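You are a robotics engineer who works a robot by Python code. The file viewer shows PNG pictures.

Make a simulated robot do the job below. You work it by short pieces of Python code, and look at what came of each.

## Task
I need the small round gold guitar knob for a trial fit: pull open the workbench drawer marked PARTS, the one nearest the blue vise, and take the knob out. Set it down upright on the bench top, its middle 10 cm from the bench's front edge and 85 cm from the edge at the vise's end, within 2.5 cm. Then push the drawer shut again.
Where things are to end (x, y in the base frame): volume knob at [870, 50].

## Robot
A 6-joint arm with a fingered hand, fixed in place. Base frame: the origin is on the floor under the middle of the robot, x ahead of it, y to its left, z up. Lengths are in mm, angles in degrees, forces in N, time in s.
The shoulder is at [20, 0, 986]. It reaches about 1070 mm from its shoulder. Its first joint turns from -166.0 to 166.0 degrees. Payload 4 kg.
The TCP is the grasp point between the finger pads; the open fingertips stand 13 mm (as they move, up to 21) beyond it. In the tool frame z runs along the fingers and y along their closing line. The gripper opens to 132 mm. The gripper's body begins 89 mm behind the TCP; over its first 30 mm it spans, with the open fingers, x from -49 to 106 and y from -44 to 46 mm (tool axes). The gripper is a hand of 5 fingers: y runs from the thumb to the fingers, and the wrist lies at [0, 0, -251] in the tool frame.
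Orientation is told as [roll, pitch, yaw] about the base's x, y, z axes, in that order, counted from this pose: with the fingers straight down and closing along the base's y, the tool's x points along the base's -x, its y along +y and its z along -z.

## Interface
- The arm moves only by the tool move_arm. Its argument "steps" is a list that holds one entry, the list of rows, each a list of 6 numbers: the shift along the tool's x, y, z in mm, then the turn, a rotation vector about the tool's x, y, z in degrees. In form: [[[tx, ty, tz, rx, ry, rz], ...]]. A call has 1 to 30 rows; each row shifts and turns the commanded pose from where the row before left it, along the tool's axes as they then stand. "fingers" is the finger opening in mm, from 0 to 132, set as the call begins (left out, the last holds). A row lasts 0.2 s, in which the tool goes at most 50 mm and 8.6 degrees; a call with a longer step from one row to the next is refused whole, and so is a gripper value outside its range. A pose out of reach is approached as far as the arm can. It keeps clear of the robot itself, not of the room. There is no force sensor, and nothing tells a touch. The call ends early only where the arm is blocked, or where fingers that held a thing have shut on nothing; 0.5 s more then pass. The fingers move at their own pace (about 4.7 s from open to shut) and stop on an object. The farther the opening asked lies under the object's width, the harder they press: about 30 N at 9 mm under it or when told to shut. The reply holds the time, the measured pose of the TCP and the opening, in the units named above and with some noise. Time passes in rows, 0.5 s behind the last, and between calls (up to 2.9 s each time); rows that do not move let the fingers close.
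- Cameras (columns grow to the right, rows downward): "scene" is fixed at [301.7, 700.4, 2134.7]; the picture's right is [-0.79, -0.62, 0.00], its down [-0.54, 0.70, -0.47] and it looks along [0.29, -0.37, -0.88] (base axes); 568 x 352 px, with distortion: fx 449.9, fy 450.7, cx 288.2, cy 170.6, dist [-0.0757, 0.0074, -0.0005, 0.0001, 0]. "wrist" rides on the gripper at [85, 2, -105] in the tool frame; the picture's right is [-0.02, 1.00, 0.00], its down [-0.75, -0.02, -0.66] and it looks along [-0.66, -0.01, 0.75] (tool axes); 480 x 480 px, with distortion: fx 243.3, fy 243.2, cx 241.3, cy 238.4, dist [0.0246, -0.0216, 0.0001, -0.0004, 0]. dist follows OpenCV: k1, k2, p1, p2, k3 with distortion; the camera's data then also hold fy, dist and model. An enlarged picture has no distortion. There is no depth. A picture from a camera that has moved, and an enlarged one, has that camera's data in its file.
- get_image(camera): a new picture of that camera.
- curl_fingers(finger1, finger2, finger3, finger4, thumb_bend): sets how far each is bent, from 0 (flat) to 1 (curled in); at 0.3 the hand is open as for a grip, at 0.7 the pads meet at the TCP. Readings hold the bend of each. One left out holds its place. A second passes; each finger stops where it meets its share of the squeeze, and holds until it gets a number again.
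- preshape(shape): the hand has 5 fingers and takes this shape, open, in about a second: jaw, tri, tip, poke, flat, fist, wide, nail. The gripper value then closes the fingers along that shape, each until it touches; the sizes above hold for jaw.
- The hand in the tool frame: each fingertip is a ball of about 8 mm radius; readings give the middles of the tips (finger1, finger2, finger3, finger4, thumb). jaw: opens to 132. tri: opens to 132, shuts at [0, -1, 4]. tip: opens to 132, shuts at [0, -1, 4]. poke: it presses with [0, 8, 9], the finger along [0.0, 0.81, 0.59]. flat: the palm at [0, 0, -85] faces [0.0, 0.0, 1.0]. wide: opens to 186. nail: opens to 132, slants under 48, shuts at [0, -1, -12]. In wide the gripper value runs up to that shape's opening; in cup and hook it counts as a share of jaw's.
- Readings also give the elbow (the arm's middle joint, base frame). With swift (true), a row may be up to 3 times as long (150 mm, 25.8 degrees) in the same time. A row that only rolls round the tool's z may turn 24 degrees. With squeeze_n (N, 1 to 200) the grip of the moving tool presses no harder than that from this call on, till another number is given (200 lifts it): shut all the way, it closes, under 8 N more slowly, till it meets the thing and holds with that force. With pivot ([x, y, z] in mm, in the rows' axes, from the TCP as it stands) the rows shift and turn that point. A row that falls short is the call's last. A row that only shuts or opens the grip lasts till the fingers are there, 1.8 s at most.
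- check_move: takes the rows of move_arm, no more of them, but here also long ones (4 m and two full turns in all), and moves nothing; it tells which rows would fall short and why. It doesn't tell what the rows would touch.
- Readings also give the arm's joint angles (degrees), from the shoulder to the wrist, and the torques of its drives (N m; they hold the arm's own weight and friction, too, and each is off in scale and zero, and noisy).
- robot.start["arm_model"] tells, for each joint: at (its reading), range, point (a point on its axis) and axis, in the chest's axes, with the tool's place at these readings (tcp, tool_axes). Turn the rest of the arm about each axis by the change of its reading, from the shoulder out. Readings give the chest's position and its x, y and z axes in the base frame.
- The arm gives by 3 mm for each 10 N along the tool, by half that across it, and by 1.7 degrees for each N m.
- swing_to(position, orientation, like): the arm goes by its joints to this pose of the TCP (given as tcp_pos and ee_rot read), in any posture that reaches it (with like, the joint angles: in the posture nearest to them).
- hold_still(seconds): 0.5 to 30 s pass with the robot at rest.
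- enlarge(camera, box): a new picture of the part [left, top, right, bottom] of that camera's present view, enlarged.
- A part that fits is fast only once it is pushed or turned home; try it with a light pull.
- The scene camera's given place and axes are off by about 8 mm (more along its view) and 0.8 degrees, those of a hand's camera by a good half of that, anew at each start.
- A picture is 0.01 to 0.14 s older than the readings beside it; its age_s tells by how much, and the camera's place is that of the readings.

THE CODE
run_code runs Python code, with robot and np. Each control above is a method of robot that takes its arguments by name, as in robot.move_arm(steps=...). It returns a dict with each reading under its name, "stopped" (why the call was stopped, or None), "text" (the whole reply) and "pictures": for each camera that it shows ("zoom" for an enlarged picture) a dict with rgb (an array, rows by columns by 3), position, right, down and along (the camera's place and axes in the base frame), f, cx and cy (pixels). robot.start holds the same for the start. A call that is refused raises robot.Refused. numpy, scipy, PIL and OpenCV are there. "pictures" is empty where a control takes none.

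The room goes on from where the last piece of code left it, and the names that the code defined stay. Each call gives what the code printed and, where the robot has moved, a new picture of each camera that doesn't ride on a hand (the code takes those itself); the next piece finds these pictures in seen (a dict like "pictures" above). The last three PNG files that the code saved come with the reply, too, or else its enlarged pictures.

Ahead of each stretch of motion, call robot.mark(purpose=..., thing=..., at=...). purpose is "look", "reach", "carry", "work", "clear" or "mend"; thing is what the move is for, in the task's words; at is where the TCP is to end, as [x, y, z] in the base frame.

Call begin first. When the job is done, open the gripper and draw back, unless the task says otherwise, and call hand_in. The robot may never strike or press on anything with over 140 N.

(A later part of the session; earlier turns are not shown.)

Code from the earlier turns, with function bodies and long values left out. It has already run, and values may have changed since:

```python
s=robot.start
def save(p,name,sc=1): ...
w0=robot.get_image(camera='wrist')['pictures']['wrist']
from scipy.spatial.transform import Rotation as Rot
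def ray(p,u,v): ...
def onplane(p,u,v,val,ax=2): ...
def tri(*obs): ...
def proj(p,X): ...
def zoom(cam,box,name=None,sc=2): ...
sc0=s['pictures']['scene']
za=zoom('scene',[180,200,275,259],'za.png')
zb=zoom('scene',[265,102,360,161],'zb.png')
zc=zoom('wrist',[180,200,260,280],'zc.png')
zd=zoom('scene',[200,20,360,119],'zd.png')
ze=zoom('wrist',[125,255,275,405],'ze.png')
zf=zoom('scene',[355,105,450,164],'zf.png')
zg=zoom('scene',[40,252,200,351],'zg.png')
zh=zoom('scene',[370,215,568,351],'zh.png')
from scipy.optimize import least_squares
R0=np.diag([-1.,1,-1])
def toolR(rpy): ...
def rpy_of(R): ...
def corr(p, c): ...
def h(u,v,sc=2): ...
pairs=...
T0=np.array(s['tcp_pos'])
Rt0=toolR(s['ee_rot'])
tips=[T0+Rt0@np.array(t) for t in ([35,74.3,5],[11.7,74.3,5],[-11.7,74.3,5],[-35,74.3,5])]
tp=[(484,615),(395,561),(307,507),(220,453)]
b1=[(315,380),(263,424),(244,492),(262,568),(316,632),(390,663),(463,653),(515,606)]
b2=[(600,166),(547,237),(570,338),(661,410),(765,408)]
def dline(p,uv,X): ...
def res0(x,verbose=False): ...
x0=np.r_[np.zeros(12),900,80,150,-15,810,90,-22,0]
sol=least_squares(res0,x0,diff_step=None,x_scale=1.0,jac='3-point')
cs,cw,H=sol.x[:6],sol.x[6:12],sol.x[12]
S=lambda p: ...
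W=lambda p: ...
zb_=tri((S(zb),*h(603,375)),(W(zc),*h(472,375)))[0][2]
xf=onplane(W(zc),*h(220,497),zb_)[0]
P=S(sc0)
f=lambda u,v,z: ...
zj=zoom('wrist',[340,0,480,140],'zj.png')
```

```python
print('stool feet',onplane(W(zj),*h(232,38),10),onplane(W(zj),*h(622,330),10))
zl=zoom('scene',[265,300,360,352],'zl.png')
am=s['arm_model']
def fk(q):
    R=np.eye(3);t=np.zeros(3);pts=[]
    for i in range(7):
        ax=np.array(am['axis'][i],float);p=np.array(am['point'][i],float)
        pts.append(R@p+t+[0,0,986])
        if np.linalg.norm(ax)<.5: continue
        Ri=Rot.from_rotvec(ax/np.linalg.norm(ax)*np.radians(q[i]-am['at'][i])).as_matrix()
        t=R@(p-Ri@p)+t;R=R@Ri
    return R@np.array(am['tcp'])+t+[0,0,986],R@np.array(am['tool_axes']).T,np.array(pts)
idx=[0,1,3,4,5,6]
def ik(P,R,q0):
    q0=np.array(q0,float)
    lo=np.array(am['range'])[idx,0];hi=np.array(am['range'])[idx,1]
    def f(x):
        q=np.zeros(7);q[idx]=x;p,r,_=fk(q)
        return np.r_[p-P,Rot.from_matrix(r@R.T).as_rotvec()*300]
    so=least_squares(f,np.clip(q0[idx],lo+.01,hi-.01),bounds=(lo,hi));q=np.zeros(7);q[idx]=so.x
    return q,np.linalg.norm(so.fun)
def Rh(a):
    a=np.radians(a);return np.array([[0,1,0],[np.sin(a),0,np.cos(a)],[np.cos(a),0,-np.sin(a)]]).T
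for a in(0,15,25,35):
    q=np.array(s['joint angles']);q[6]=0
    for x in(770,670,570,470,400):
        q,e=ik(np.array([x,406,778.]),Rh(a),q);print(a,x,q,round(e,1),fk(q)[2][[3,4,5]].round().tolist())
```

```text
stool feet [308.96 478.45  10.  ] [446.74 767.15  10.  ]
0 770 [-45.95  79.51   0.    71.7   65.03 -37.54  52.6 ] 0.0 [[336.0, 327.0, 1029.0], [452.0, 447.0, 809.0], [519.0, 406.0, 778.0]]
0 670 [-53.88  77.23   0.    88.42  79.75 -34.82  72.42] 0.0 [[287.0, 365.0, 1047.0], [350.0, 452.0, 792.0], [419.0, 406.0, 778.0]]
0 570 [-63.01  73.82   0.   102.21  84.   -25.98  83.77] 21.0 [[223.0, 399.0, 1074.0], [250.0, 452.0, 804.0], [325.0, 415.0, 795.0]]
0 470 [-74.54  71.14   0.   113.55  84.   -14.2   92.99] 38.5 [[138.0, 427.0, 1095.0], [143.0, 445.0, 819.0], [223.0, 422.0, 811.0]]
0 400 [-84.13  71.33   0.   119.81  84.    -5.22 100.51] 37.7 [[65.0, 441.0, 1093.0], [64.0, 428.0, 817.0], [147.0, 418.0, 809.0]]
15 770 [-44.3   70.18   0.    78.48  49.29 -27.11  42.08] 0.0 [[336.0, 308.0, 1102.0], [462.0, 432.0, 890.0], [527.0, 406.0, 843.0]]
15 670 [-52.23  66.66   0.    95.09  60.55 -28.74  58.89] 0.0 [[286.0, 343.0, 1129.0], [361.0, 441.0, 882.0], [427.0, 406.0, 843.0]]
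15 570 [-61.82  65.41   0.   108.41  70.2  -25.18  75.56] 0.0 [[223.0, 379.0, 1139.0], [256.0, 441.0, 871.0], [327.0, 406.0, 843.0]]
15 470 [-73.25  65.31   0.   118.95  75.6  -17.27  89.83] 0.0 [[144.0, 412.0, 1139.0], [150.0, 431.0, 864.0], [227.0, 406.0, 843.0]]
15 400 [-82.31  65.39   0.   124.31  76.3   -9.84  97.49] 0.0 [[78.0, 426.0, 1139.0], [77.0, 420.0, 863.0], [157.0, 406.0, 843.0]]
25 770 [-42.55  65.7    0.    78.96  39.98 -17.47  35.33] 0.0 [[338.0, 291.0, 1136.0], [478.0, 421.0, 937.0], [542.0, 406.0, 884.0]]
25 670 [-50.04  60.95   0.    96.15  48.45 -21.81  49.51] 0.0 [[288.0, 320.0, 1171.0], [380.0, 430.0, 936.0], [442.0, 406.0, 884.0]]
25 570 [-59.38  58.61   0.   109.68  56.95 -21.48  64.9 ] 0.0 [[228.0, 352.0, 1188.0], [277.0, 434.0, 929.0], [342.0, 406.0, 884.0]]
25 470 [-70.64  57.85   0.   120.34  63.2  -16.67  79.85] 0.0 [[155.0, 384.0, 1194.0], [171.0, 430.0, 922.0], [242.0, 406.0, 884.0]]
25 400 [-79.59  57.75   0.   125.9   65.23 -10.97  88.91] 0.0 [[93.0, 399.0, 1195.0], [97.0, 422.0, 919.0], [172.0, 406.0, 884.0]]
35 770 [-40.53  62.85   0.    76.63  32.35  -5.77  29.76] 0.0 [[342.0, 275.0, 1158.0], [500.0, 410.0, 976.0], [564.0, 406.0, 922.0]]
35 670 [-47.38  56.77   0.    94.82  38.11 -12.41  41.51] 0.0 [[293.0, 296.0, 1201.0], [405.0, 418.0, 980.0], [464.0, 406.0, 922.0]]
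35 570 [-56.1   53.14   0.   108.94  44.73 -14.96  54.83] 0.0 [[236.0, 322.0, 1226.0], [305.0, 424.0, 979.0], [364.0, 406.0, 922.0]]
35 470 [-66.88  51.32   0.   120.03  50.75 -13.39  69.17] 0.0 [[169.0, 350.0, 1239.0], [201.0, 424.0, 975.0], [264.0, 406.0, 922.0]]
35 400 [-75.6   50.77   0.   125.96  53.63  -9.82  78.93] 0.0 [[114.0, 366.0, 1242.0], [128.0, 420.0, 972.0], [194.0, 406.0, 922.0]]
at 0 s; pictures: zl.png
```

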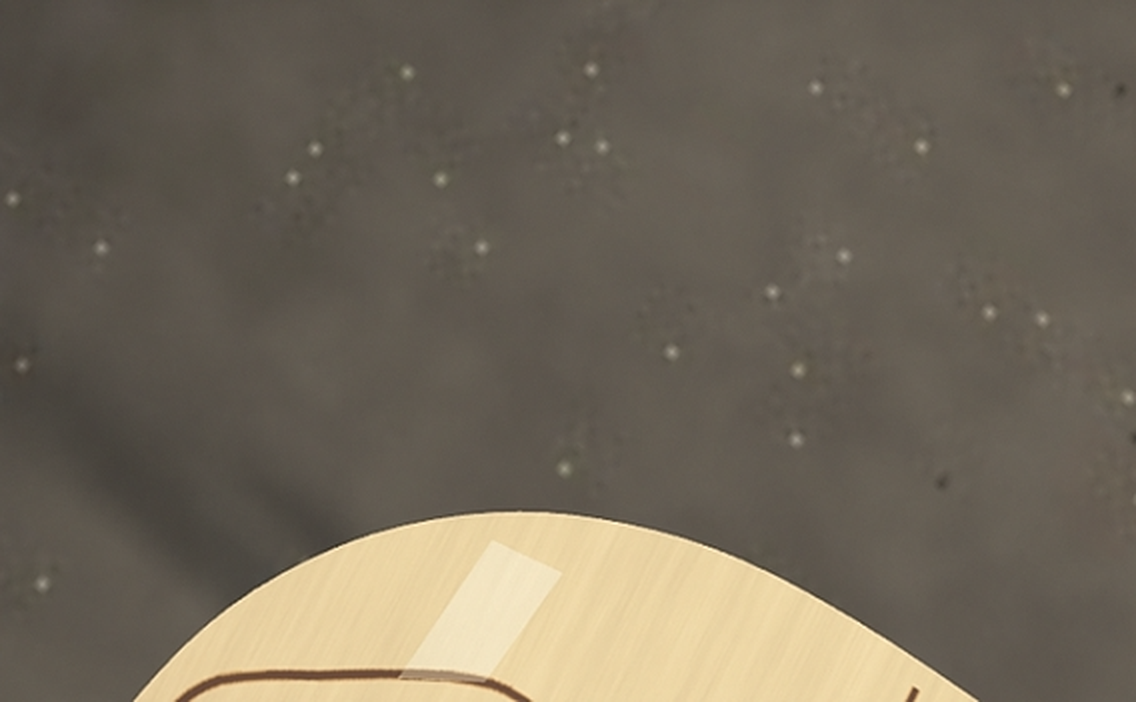

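```python
from scipy.spatial.transform import Slerp
cur={'P':np.array([466.3,-16.6,1146.4]),'R':toolR([0,0,0])}
def rows_of(poses,P=None,R=None):
    P=cur['P'] if P is None else P;R=cur['R'] if R is None else R;rows=[]
    for p,r in poses:
        rows.append([float(v) for v in np.r_[R.T@(np.array(p)-P),Rot.from_matrix(R.T@r).as_rotvec(degrees=True)]]);P,R=np.array(p,float),r
    return rows
def show(r):
    print({k:r.get(k) for k in('t','stopped','tcp_pos','ee_rot','grip_width','shape','bend','fingertips','joint angles','joint torques')})
def go(poses,**kw):
    global last
    rows=rows_of(poses)
    r=robot.move_arm(steps=[rows],**kw)
    cur['P'],cur['R']=np.array(poses[-1][0],float),poses[-1][1]
    show(r);print('cmd',cur['P'],rpy_of(cur['R']),'err',np.array(r['tcp_pos'])-cur['P'],Rot.from_matrix(toolR(r['ee_rot'])@cur['R'].T).as_rotvec(degrees=True))
    if r['stopped']: print(r['text'])
    last=r;return r
def ease(n,a=0.25):
    t=(np.arange(n)+.5)/n;v=np.minimum(1,np.minimum(t,1-t)/a);v=np.sin(v*np.pi/2);u=np.cumsum(v);return u/u[-1]
def bez(C,us):
    C=np.array(C,float);tt=np.linspace(0,1,400)
    def b(t):
        Q=C.copy()
        while len(Q)>1: Q=Q[:-1]*(1-t)+Q[1:]*t
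        return Q[0]
    X=np.array([b(t) for t in tt]);L=np.r_[0,np.cumsum(np.linalg.norm(np.diff(X,axis=0),axis=1))]
    if L[-1]<1e-9: return np.array([C[0]]*len(us))
    return np.array([np.interp(us,L/L[-1],X[:,k]) for k in range(3)]).T
def path(C,R1,n,r0=0,r1=1,a=0.25,us=None):
    us=ease(n,a) if us is None else us
    X=bez([cur['P']]+list(C),us)
    sl=Slerp([0,1],Rot.from_matrix([cur['R'],R1]))
    return [(X[i],sl(np.clip((us[i]-r0)/(r1-r0),0,1)).as_matrix()) for i in range(len(us))]
def stats(poses):
    r=np.array(rows_of(poses));print('max step',np.linalg.norm(r[:,:3],axis=1).max(),np.linalg.norm(r[:,3:],axis=1).max())
RH=Rh(20)@np.diag([-1.,-1,1])
bar=np.array([767,406,778.5])
pre=bar-70*RH[:,2]
us=np.r_[0.45*ease(10),0.45+0.55*ease(12)]
pp=path([[520,200,1040],pre-110*RH[:,2],pre],RH,0,0,0.95,us=us)
stats(pp)
print(robot.check_move(steps=[rows_of(pp+[(bar,RH),(bar-[330,0,0],RH)])])['text'])
print(pp[9][0],rpy_of(pp[9][1]))
robot.mark(purpose='reach',thing='handle of the drawer marked PARTS',at=bar.tolist())
r=go(pp[:10],fingers=70)
print(list(r['pictures']))
w1=robot.get_image(camera='wrist')['pictures']['wrist'];save(w1,'w1.png',2)
```

```text
max step 34.24364408976967 6.409903161405161
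every row is in reach
fingertips at the last pose, as now bent (base frame): [[417.0, 371.0, 707.0], [417.0, 394.0, 707.0], [417.0, 418.0, 707.0], [417.0, 441.0, 707.0], [466.0, 406.0, 849.0]]
[ 535.62  208.88 1003.37] [-32.91 -14.84  42.42]
{'t': 2.5, 'stopped': None, 'tcp_pos': [535.9, 209.0, 1003.9], 'ee_rot': [-33.1, -14.9, 42.4], 'grip_width': 70.2, 'shape': 'jaw', 'bend': [0.49, 0.49, 0.49, 0.49, 0.48], 'fingertips': [[34.7, 43.2, 5.3], [11.1, 43.3, 4.8], [-11.8, 42.5, 4.6], [-35.0, 42.8, 3.8], [0.7, -46.4, 3.0]], 'joint angles': [-41.8, 19.2, 0.0, 112.3, 37.8, 27.4, -110.3], 'joint torques': [0.48, -21.55, -0.46, -8.75, 1.14, -0.76, 0.18]}
cmd [ 535.62  208.88 1003.37] [-32.91 -14.84  42.42] err [0.28 0.12 0.53] [-0.09 -0.17 -0.07]
[]
at 2 s; pictures: scene, w1.png
```

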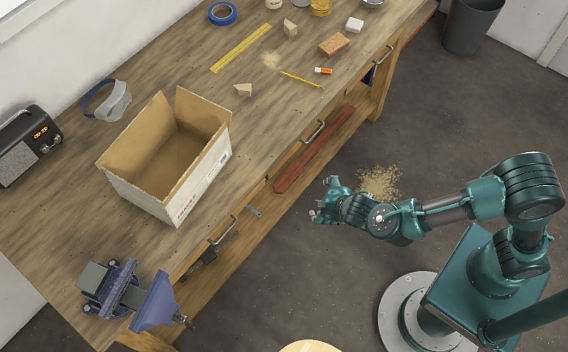

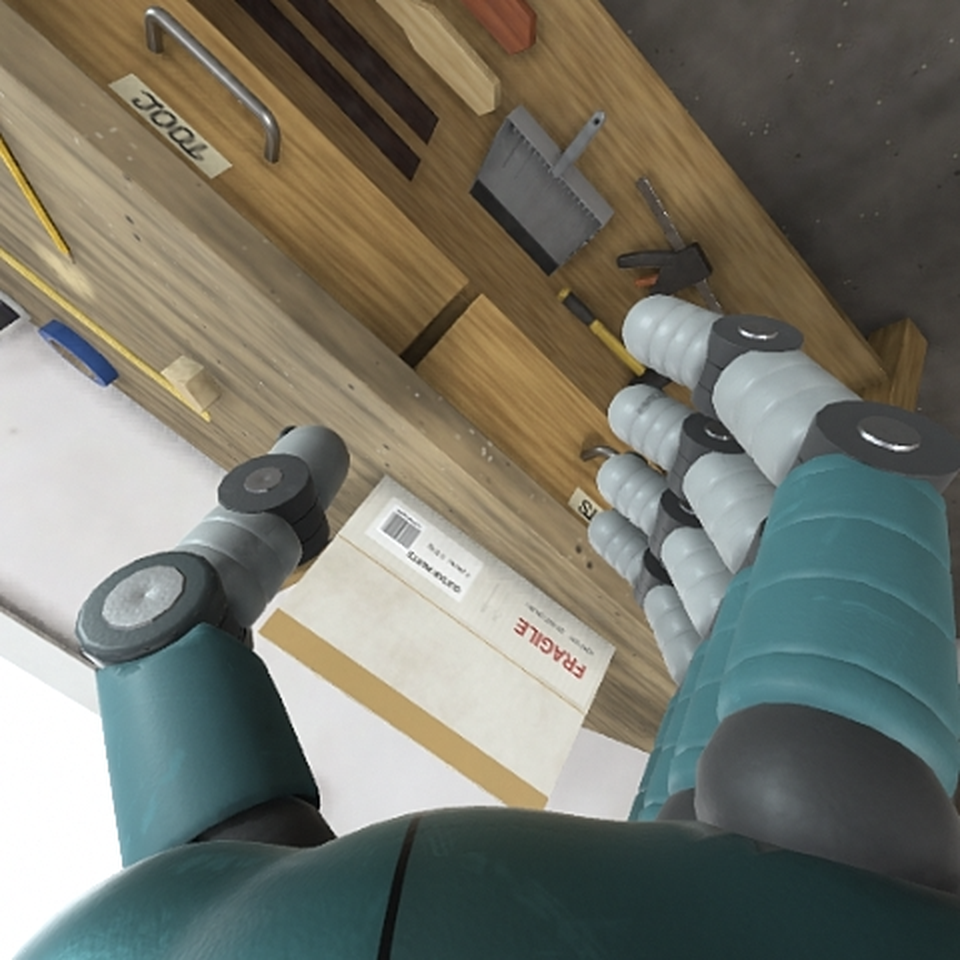

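```python
z1a=zoom('wrist',[40,0,160,120])
z1b=zoom('wrist',[180,120,330,270])
r=go(pp[10:],fingers=30)
w2=robot.get_image(camera='wrist')['pictures']['wrist'];save(w2,'w2.png',2)
z2=zoom('wrist',[140,70,340,270],'z2.png')
print(proj(W(w2),np.array([bar,bar+[0,55,0],bar-[0,55,0],bar+[30,55,0],bar+[30,-55,0]]))*2)
```

```text
{'t': 5.3, 'stopped': None, 'tcp_pos': [701.9, 406.0, 802.2], 'ee_rot': [-70.2, 0.0, 89.8], 'grip_width': 29.8, 'shape': 'jaw', 'bend': [0.61, 0.61, 0.61, 0.61, 0.61], 'fingertips': [[35.8, 22.8, 4.9], [12.1, 23.3, 5.4], [-11.6, 23.7, 4.9], [-35.3, 23.1, 5.0], [-1.2, -24.6, 2.1]], 'joint angles': [-48.6, 62.1, 0.0, 92.0, 50.9, -24.2, -132.2], 'joint torques': [0.3, -35.46, -0.39, -6.25, 2.17, -1.04, 0.18]}
cmd [701.22 406.   802.44] [-70.   0.  90.] err [ 0.68  0.   -0.24] [-0.  -0.2 -0.2]
[[485.23 349.77]
 [488.14 463.02]
 [480.85 179.8 ]
 [466.84 427.36]
 [451.18 164.58]]
at 5 s; pictures: scene, w2.png, z2.png
```

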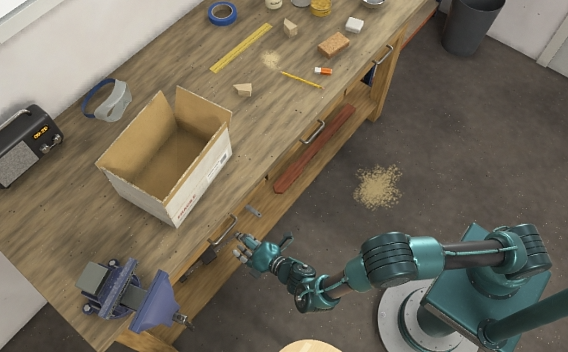

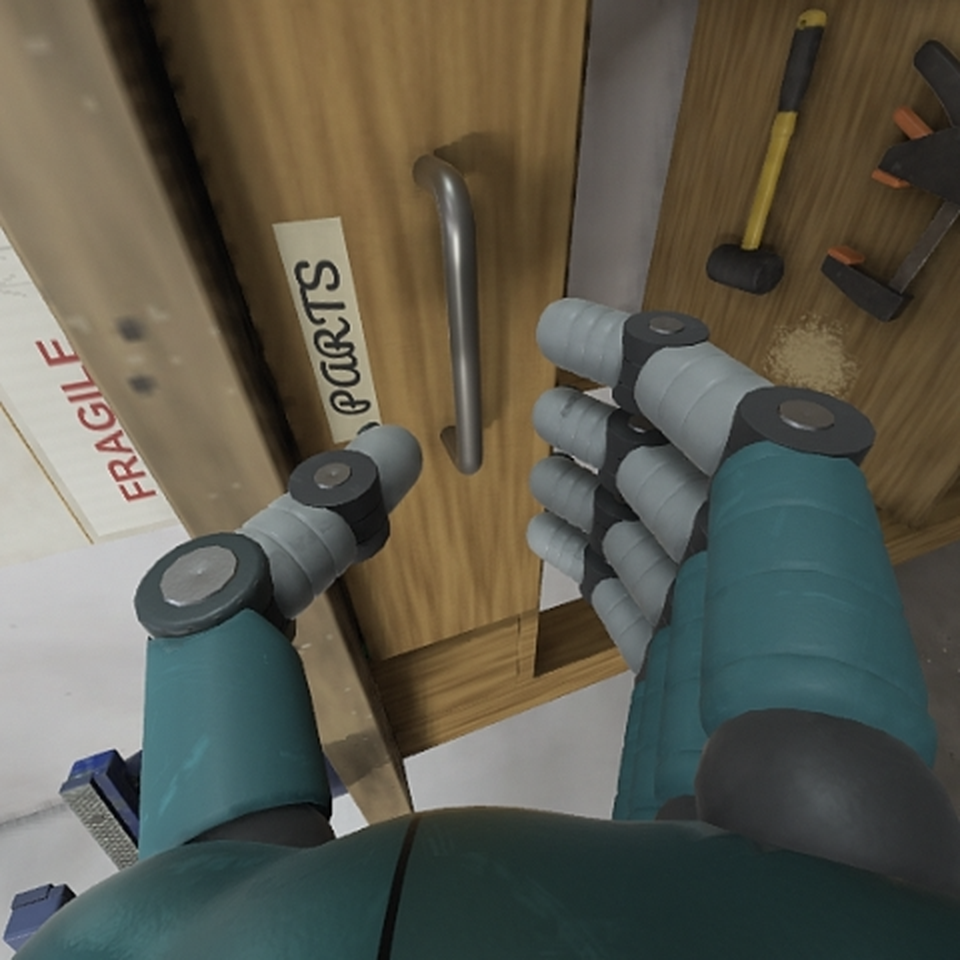

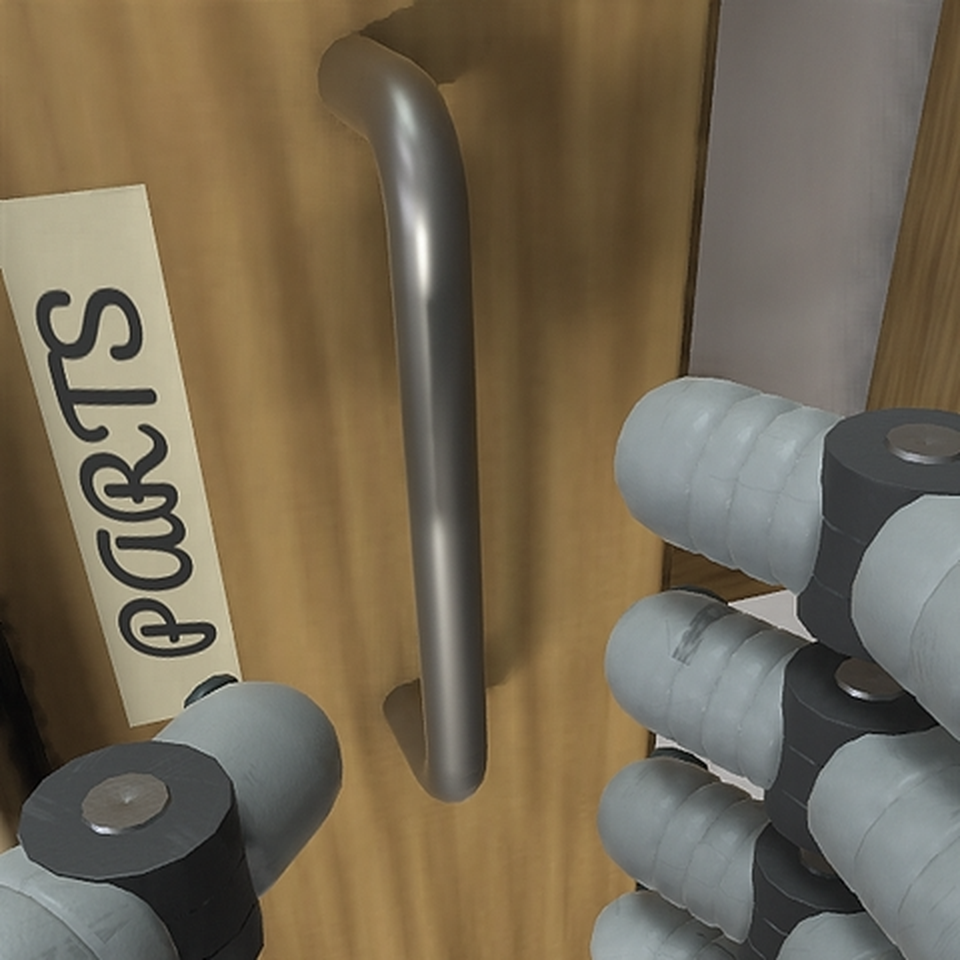

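```python
T2=np.array(r['tcp_pos']);Rt2=toolR(r['ee_rot'])
def lineres(p,uv,X,d):
    o,rr=ray(p,*uv);n=np.cross(rr,d);return (X-o)@n/np.linalg.norm(n)
ey=np.array([0,1.,0])
def res1(x):
    r=list(res0(x[:20]));cs,cw,H=x[:6],x[6:12],x[12]
    xf,xb,zh_,y1,y2,hw=x[20:26];sp=x[26:32].reshape(2,3)
    Z2=corr(z2,cw+x[32:38]);W2=corr(w2,cw+x[32:38]);W1=corr(w1,cw+x[38:44]);ZC=corr(zc,cw);ZA=corr(za,cs);ZB=corr(zb,cs)
    r+=list(x[32:44]/np.tile([.6,.6,.6,.2,.2,.2],2))
    r+=list(dline(Z2,h(360,76),np.array([xf,y1-hw,zh_]))/1)+list(dline(Z2,h(409,708),np.array([xf,y1+hw,zh_]))/1)
    for uv in((427,230),(441,480),(454,740)): r.append(lineres(Z2,h(*uv),np.array([xb,0,zh_]),ey)/.5)
    r+=list(dline(W1,h(155,47),np.array([xf,y2-hw,zh_]))/2)+list(dline(W1,h(272,156),np.array([xf,y2+hw,zh_]))/2)+list(dline(W1,h(588,455),np.array([xf,y1-hw,zh_]))/2)
    r.append(lineres(W1,h(215,68),np.array([xb,0,zh_]),ey)/2)
    r+=list(dline(ZC,h(220,497),np.array([xf,y2-hw,zh_]))/1.5)+list(dline(ZC,h(738,484),np.array([xf,y2+hw,zh_]))/1.5)
    r.append(lineres(ZC,h(472,375),np.array([xb,0,zh_]),ey)/1)
    r.append(lineres(ZA,h(560,373),np.array([xb,0,zh_]),ey)/1);r.append(lineres(ZB,h(603,375),np.array([xb,0,zh_]),ey)/1)
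    ex=np.array([1.,0,0])
    r.append(lineres(ZA,h(610,175),np.array([0,y1-hw,zh_]),ex));r.append(lineres(ZA,h(340,468),np.array([0,y1+hw,zh_]),ex))
    r.append(lineres(ZB,h(632,213),np.array([0,y2-hw,zh_]),ex));r.append(lineres(ZB,h(417,447),np.array([0,y2+hw,zh_]),ex))
    for X,a,b,c in zip(sp,((130,328),(141,383)),((583,155),(538,193)),((580,550),(590,565))):
        r+=list(dline(W2,h(*a),X)/1)+list(dline(ZA,h(*b),X)/1.5)+list(dline(W1,h(*c),X)/2)+[(X[0]-770)/1]
    r+=list(dline(W1,h(73,262),onplane(corr(zd,cs),*h(557,367),H+3.5))/3)
    for t,uv in zip(([35,23.2,5],[11.7,23.2,5],[-11.7,23.2,5],[0,-25,2.7]),((697,459),(676,660),(661,822),(257,765))):
        r+=list(dline(corr(z2,cw),h(*uv),T2+Rt2@np.array(t))/1.5)
    return np.array(r)
x1=np.r_[sol.x,797,767,786,406,-80,55,770,350,880,770,370,880,np.zeros(12)]
sol1=least_squares(res1,x1,jac='3-point',loss='soft_l1')
print(sol1.x,sol1.cost);print(sol1.fun.round(1))
cs,cw,H=sol1.x[:6],sol1.x[6:12],sol1.x[12]
print(np.sqrt(np.diag(np.linalg.inv(sol1.jac.T@sol1.jac))))
```

```text
[  5.08   6.43 -17.84   1.24   0.28  -0.22   2.14  -1.37   5.39  -0.18
  -0.06   0.56 897.26 131.16 126.17 -30.07 802.5   83.49 -27.86   1.23
 796.69 766.62 783.1  409.18 -76.37  55.23 769.29 380.3  882.45 769.3
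 396.89 887.     0.13  -0.3    0.08   0.11   0.1   -0.01  -0.11   0.03
   0.03  -0.03  -0.08   0.05] 14.424247525522908
[ 0.8  1.1 -1.8  1.8  0.4 -0.3  0.6 -0.4  1.5 -0.4 -0.1  1.2  0.   1.
 -0.4 -0.3 -0.3 -0.2  0.2 -0.3  0.7 -0.2 -0.  -0.5  0.2  0.2  0.4 -0.2
 -0.5 -0.5 -0.2 -0.  -0.2 -0.1 -0.1 -0.1  0.1 -0.7  0.1  0.2 -0.1  0.2
 -0.7 -0.3  0.8 -0.3 -1.7 -1.2  0.1  0.7  0.7 -0.7  0.1 -0.1 -0.6 -0.
 -0.1 -0.5 -0.1 -0.  -0.4 -0.1 -0.   0.1  0.2 -0.1 -0.1 -0.3  0.1  0.1
  0.1 -0.  -0.2  0.   0.   0.3 -0.1 -0.   0.1  0.2 -0.1 -0.2  0.1  0.
  0.1 -0.2  0.1 -0.2  0.   0.   0.2  0.1 -0.1  0.1  0.  -0.  -0.   0.1
 -0.   0.1 -0.2  0.1  0.2 -0.5  0.1  0.6  0.5 -0.  -0.2  0.1  0.  -0.1
 -0.4  0.3  0.1  0.4  0.6  0.3 -0.5 -0.4  0.2  0.1 -0.5 -0.3 -0.2 -0.2
 -0.1 -0.1 -0.   0.4 -0.3  0.3  0.  -0.2  0.4 -0.2 -0.3  0.5 -0.3  0.8
 -0.7  0.2  0.2 -0.5  0.2  0.2  0.1 -0.  -0.2  0.7  0.2  0.2  0.2 -0.3
  0.2 -0.7  0.2 -0.3 -0.2  0.6  0.4  0.1  0.   0.2  0.3 -0.7  0.3  0.7
 -0.3  0.  -0.3 -0.2 -0.1 -0.  -0.3 -0.1 -0.  -0.2 -0.   0.2  0.8]
[4.21 4.75 2.53 0.21 0.17 0.11 0.9  0.85 1.82 0.13 0.18 0.13 1.54 9.03
 0.74 0.3  3.36 0.77 0.58 2.8  1.69 1.43 1.22 1.24 1.85 0.48 1.11 1.26
 1.75 1.08 1.31 1.78 0.6  0.66 0.6  0.22 0.21 0.19 0.59 0.58 0.59 0.13
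 0.14 0.16]
at 5 s; pictures: none, as the robot has not moved
```

```python
bar=np.array([766.6,409.0,783.2])
g=bar+3*RH[:,2]+0.7*RH[:,1]-[0.4,0,0]
robot.mark(purpose='reach',thing='handle of the drawer marked PARTS',at=g.tolist())
r=go(path([g-35*RH[:,2],g],RH,6,a=.4))
r=go([(g,RH)]*2,fingers=0)
w3=robot.get_image(camera='wrist')['pictures']['wrist'];save(w3,'w3.png',2)
z3=zoom('scene',[180,200,275,259],'z3.png')
```

```text
{'t': 6.8, 'stopped': None, 'tcp_pos': [768.4, 410.1, 781.5], 'ee_rot': [-70.2, 0.0, 89.8], 'grip_width': 29.8, 'shape': 'jaw', 'bend': [0.61, 0.61, 0.61, 0.61, 0.61], 'fingertips': [[35.8, 22.8, 4.9], [12.1, 23.3, 5.4], [-11.6, 23.7, 4.9], [-35.3, 23.1, 5.0], [-1.2, -24.6, 2.1]], 'joint angles': [-43.9, 67.6, 0.0, 78.9, 44.9, -22.1, -141.3], 'joint torques': [-0.73, -36.7, -0.41, -8.29, 1.85, -1.2, 0.11]}
cmd [768.78 409.   781.52] [-70.   0.  90.] err [-0.38  1.1  -0.02] [-0.  -0.2 -0.2]
{'t': 9.2, 'stopped': None, 'tcp_pos': [770.6, 408.5, 781.5], 'ee_rot': [-70.2, 0.0, 89.8], 'grip_width': 0.0, 'shape': 'jaw', 'bend': [0.75, 0.72, 0.72, 0.74, 0.73], 'fingertips': [[35.6, -1.2, 1.1], [12.2, 2.9, 3.1], [-12.8, 2.4, 4.2], [-34.8, -1.4, 1.8], [0.3, -3.5, -0.5]], 'joint angles': [-43.7, 67.6, 0.0, 78.6, 44.7, -22.0, -141.5], 'joint torques': [-2.03, -35.25, -0.48, -5.94, 1.15, -0.5, 0.13]}
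cmd [768.78 409.   781.52] [-70.   0.  90.] err [ 1.82 -0.5  -0.02] [-0.  -0.2 -0.2]
at 9 s; pictures: scene, w3.png, z3.png
```

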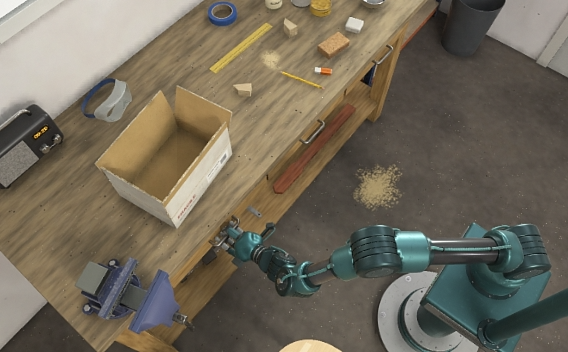

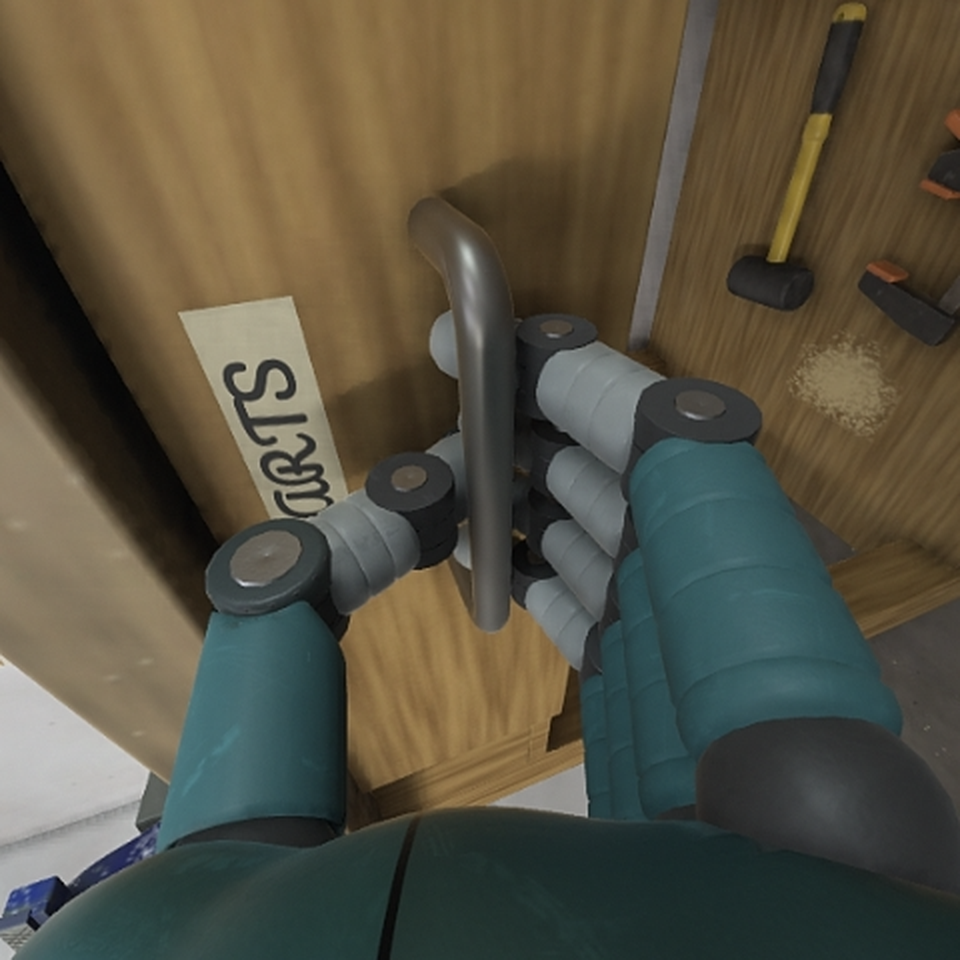

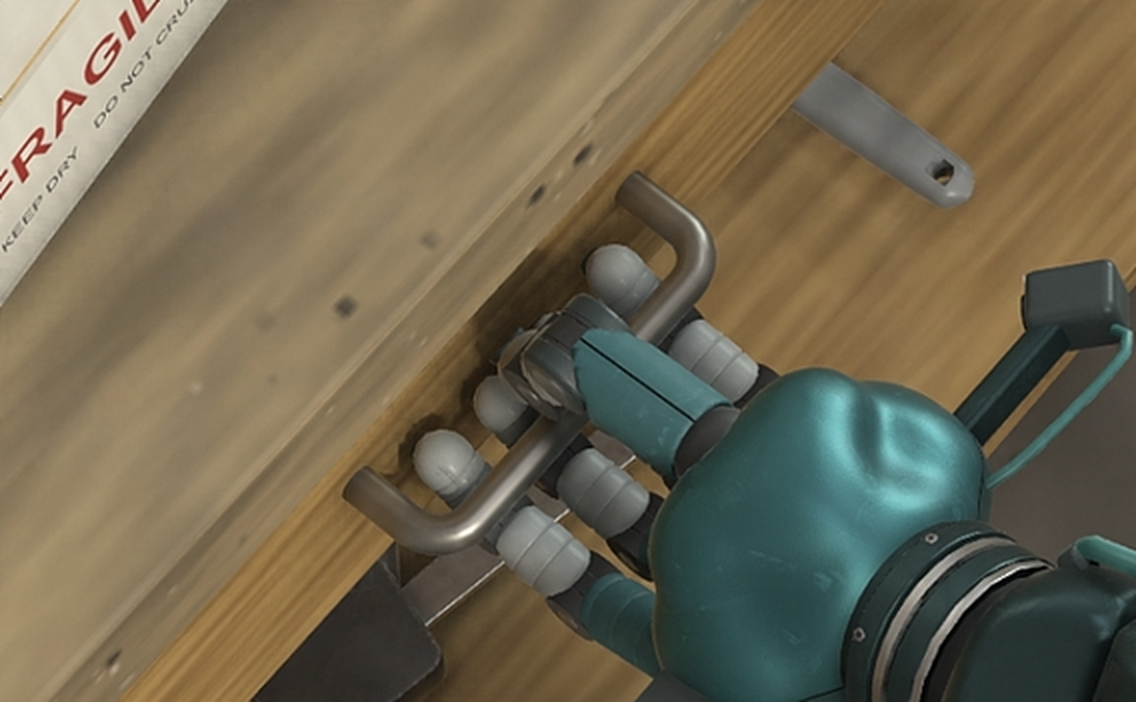

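```python
g2=g-[220,0,0]
robot.mark(purpose='work',thing='drawer marked PARTS',at=g2.tolist())
r=go(path([g2],RH,16,a=.35))
z4=zoom('scene',[170,160,340,300],'z4.png',2.5)
w4=robot.get_image(camera='wrist')['pictures']['wrist'];save(w4,'w4.png',2)
```

```text
{'t': 12.8, 'stopped': None, 'tcp_pos': [551.0, 408.1, 781.2], 'ee_rot': [-70.2, 0.0, 89.8], 'grip_width': 0.0, 'shape': 'jaw', 'bend': [0.76, 0.72, 0.72, 0.75, 0.76], 'fingertips': [[34.6, -4.1, 1.0], [12.2, 2.9, 3.1], [-12.8, 2.4, 4.2], [-35.1, -3.9, 0.5], [-0.8, -1.8, -1.5]], 'joint angles': [-63.0, 61.4, 0.0, 111.2, 65.0, -22.1, -107.2], 'joint torques': [-1.94, -30.65, -0.53, -1.79, 2.0, -0.09, 0.17]}
cmd [548.78 409.   781.52] [-70.   0.  90.] err [ 2.22 -0.9  -0.32] [-0.  -0.2 -0.2]
at 13 s; pictures: scene, z4.png, w4.png
```

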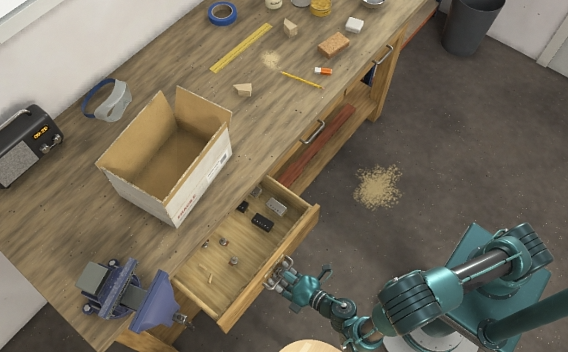

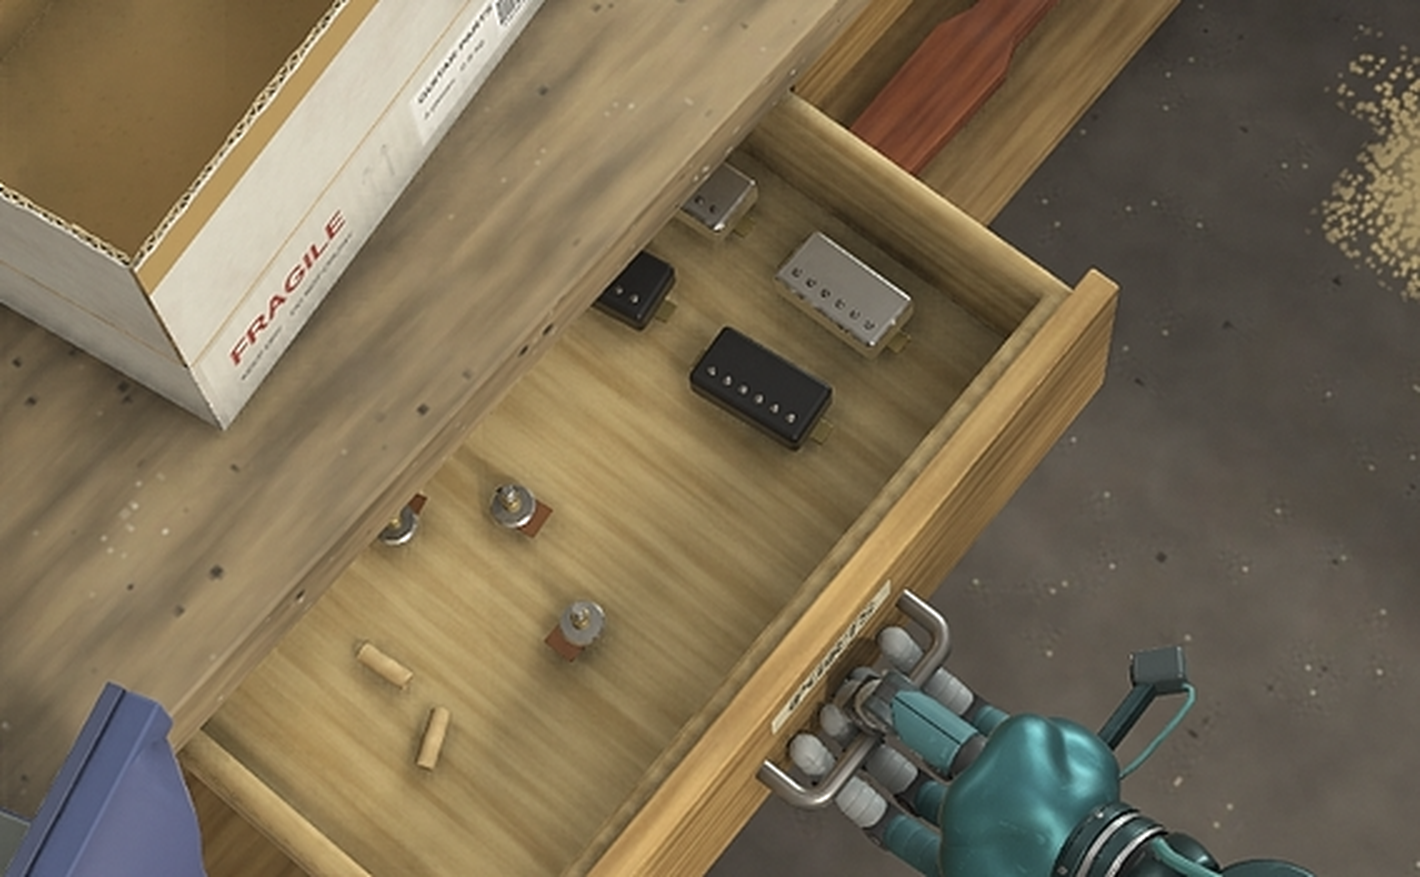

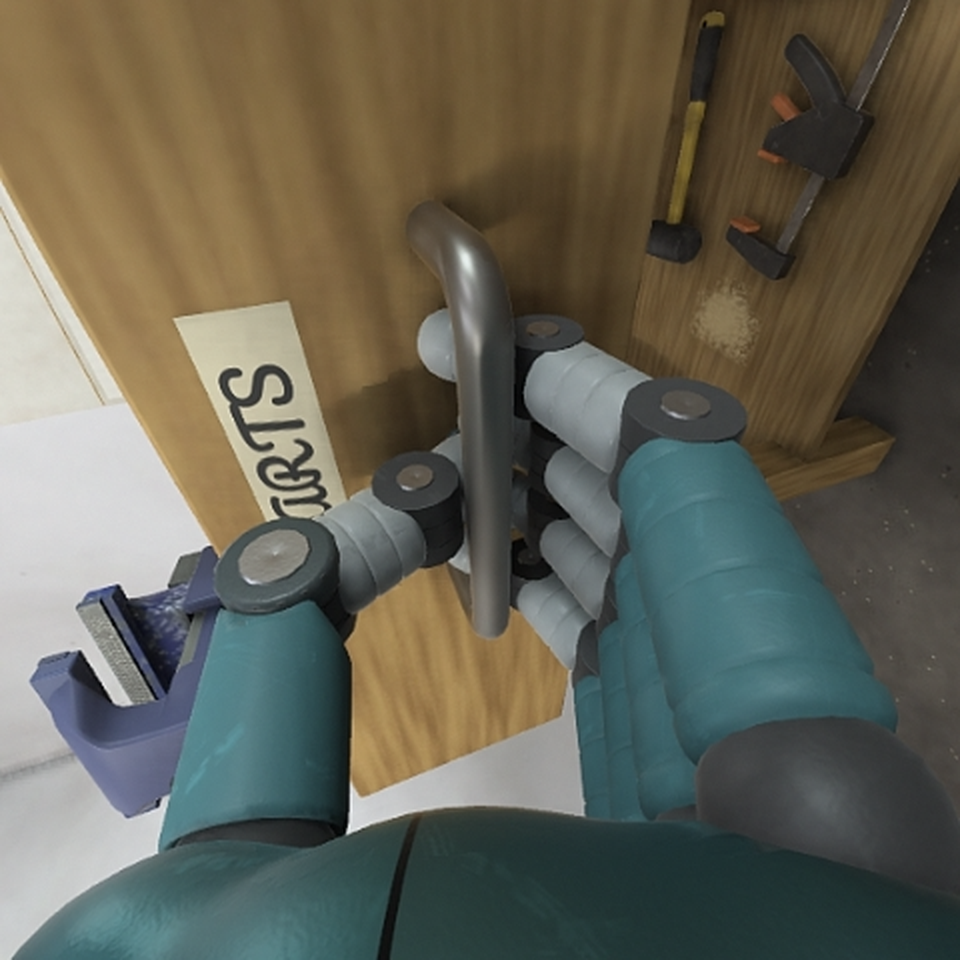

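```python
for z in(600,700,800): print(z,[onplane(S(zl),*h(*uv),z)[:2].round().tolist() for uv in((135,700),(300,562),(520,512),(750,567),(980,700))])
print(robot.check_move(steps=[rows_of([(g-[d,0,0],RH) for d in(300,340,380,420)])])['text'])
g3=g-[305,0,0]
robot.mark(purpose='work',thing='drawer marked PARTS',at=g3.tolist())
r=go(path([g3],RH,9,a=.35))
z5=zoom('scene',[170,160,340,300],'z5.png',2.5)
z5b=zoom('scene',[230,250,400,352],'z5b.png',2)
w5=robot.get_image(camera='wrist')['pictures']['wrist'];save(w5,'w5.png',2)
```

```text
600 [[421.0, 587.0], [408.0, 531.0], [368.0, 484.0], [309.0, 456.0], [240.0, 445.0]]
700 [[413.0, 595.0], [400.0, 543.0], [363.0, 498.0], [308.0, 472.0], [244.0, 462.0]]
800 [[404.0, 602.0], [392.0, 554.0], [358.0, 513.0], [307.0, 489.0], [247.0, 479.0]]
every row is in reach
fingertips at the last pose, as now bent (base frame): [[351.0, 374.0, 784.0], [351.0, 397.0, 777.0], [352.0, 421.0, 777.0], [351.0, 444.0, 784.0], [349.0, 409.0, 783.0]]
{'t': 15.0, 'stopped': None, 'tcp_pos': [465.9, 408.8, 781.9], 'ee_rot': [-70.2, 0.0, 89.8], 'grip_width': 0.0, 'shape': 'jaw', 'bend': [0.75, 0.72, 0.72, 0.75, 0.76], 'fingertips': [[35.1, -5.5, 1.7], [12.2, 2.9, 3.1], [-12.8, 2.4, 4.2], [-35.1, -3.9, 0.5], [-0.8, -1.8, -1.5]], 'joint angles': [-72.9, 61.2, 0.0, 119.9, 69.7, -16.3, -94.9], 'joint torques': [-1.9, -28.78, -0.55, -0.23, 1.41, 0.11, 0.18]}
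cmd [463.78 409.   781.52] [-70.   0.  90.] err [ 2.12 -0.2   0.38] [-0.  -0.2 -0.2]
at 15 s; pictures: scene, z5.png, z5b.png, w5.png
```

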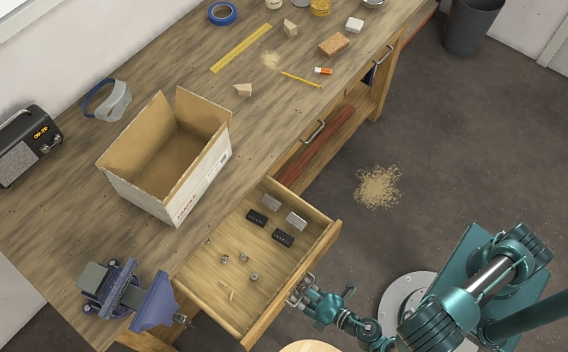

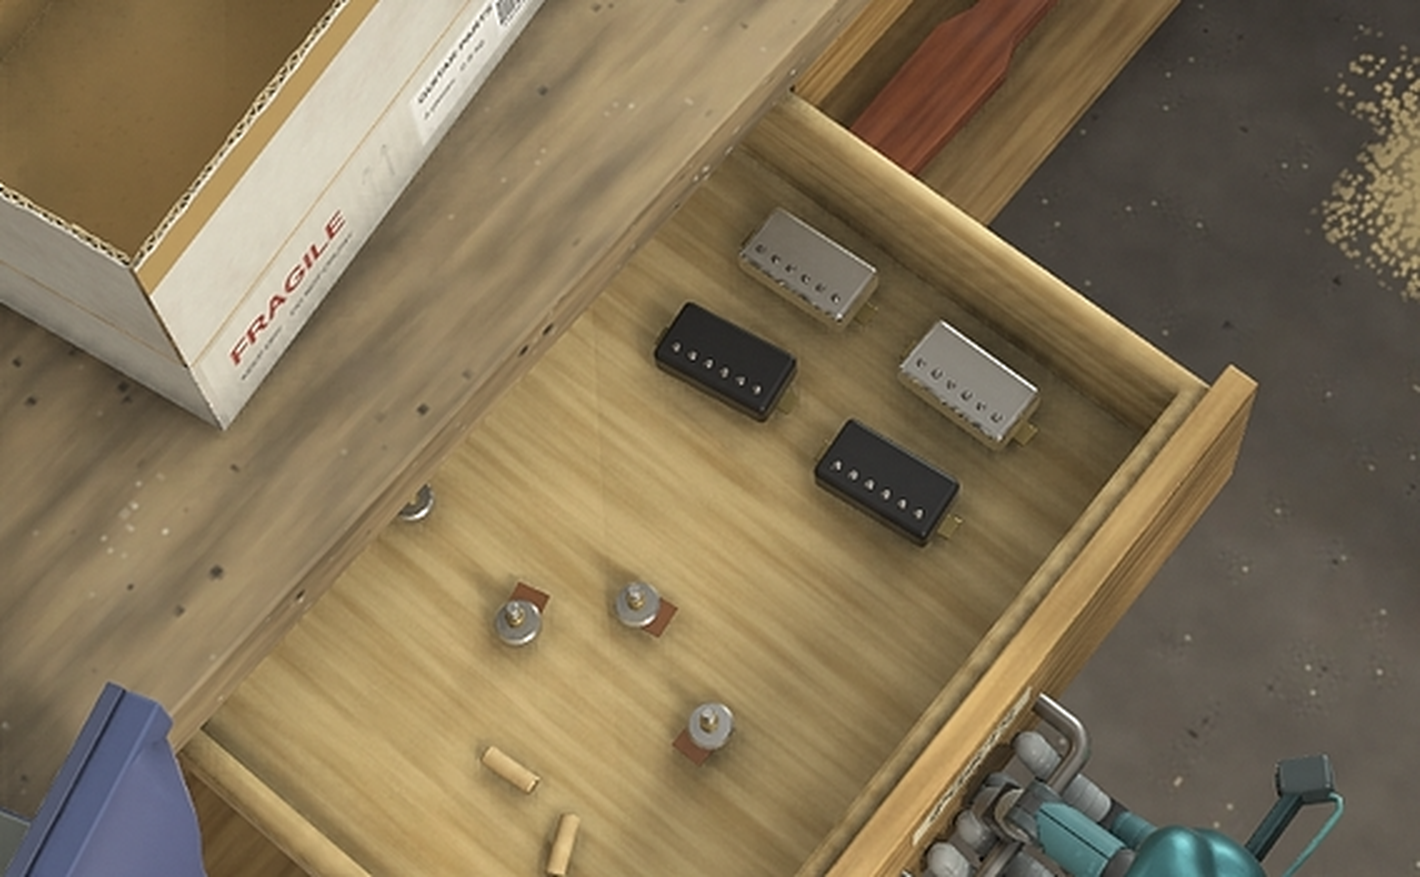

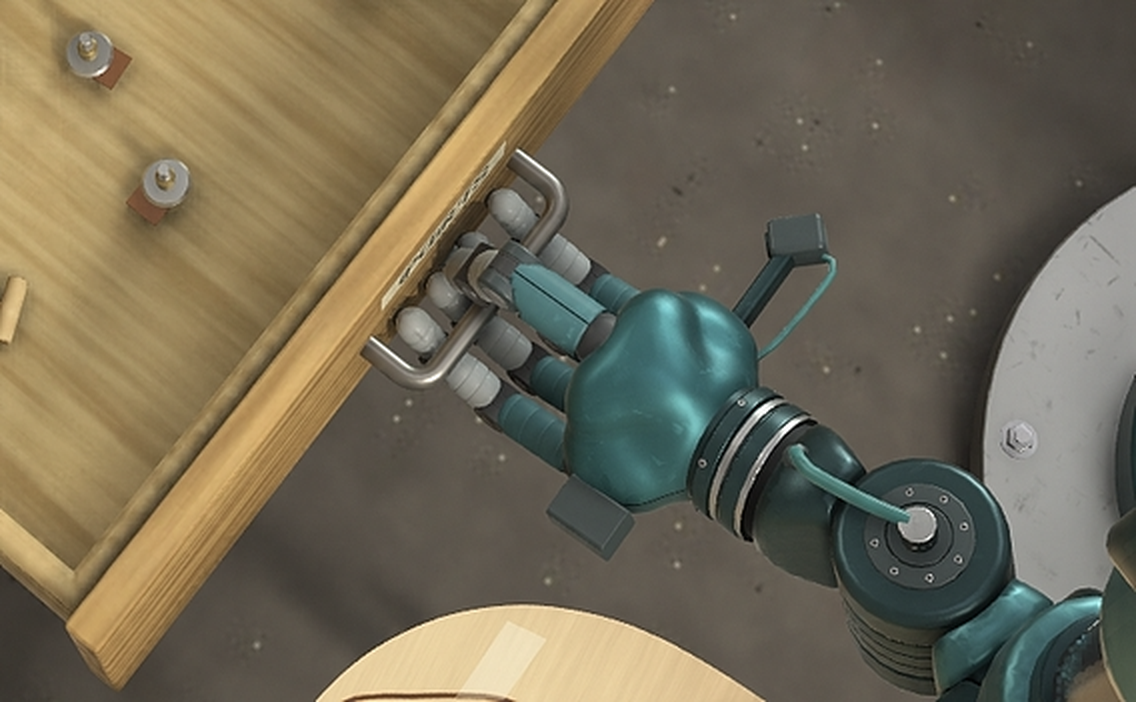

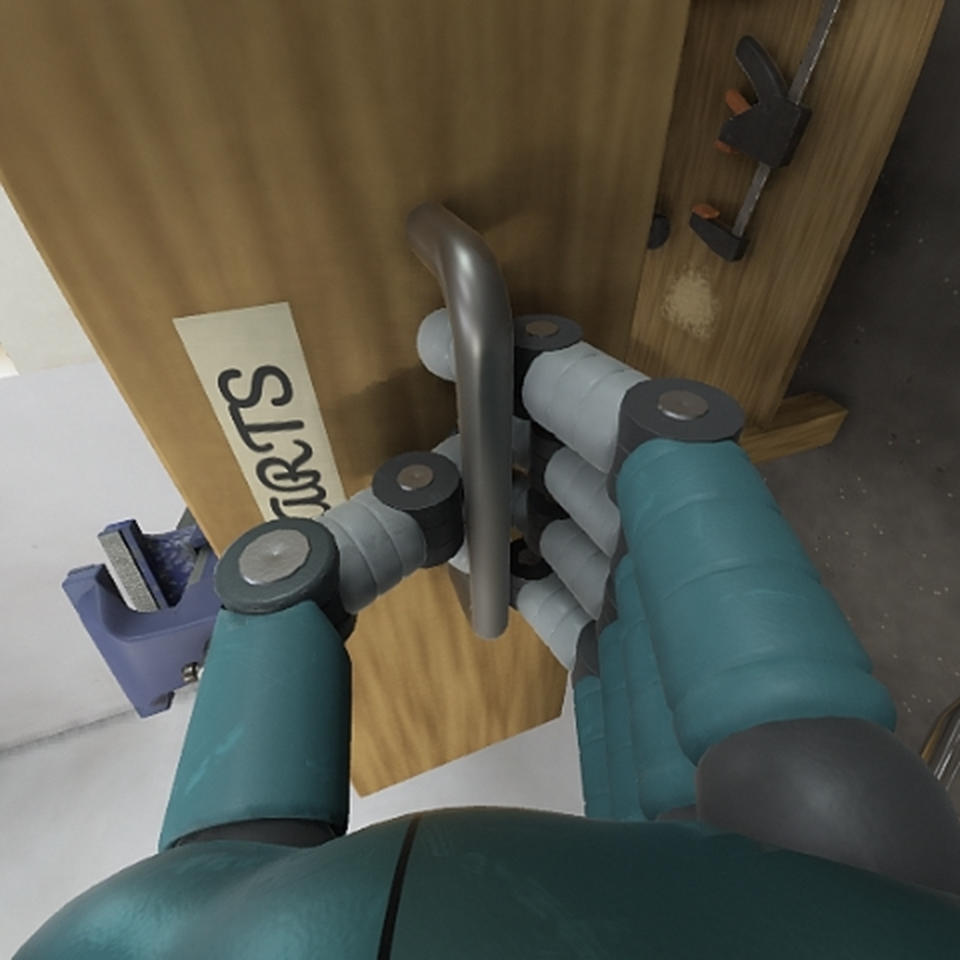

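```python
z6=zoom('scene',[165,255,310,352],'z6.png',2.5)
z6b=zoom('scene',[175,205,270,264],'z6b.png',2)
z6c=zoom('scene',[235,170,350,250],'z6c.png',2)
print(onplane(S(z5),*h(415,503,2.5),745),onplane(S(z5),*h(600,300,2.5),738))
print(tri((S(z5),*h(710,718,2.5)),(dict(S(z4),position=S(z4)['position']-[85,0,0]),*h(582,615,2.5))))
```

```text
[809.23 462.07 745.  ] [812.42 311.5  738.  ]
(array([605.6, 459.2, 775.4]), [0.2, 0.2])
at 15 s; pictures: z6.png, z6b.png, z6c.png
```

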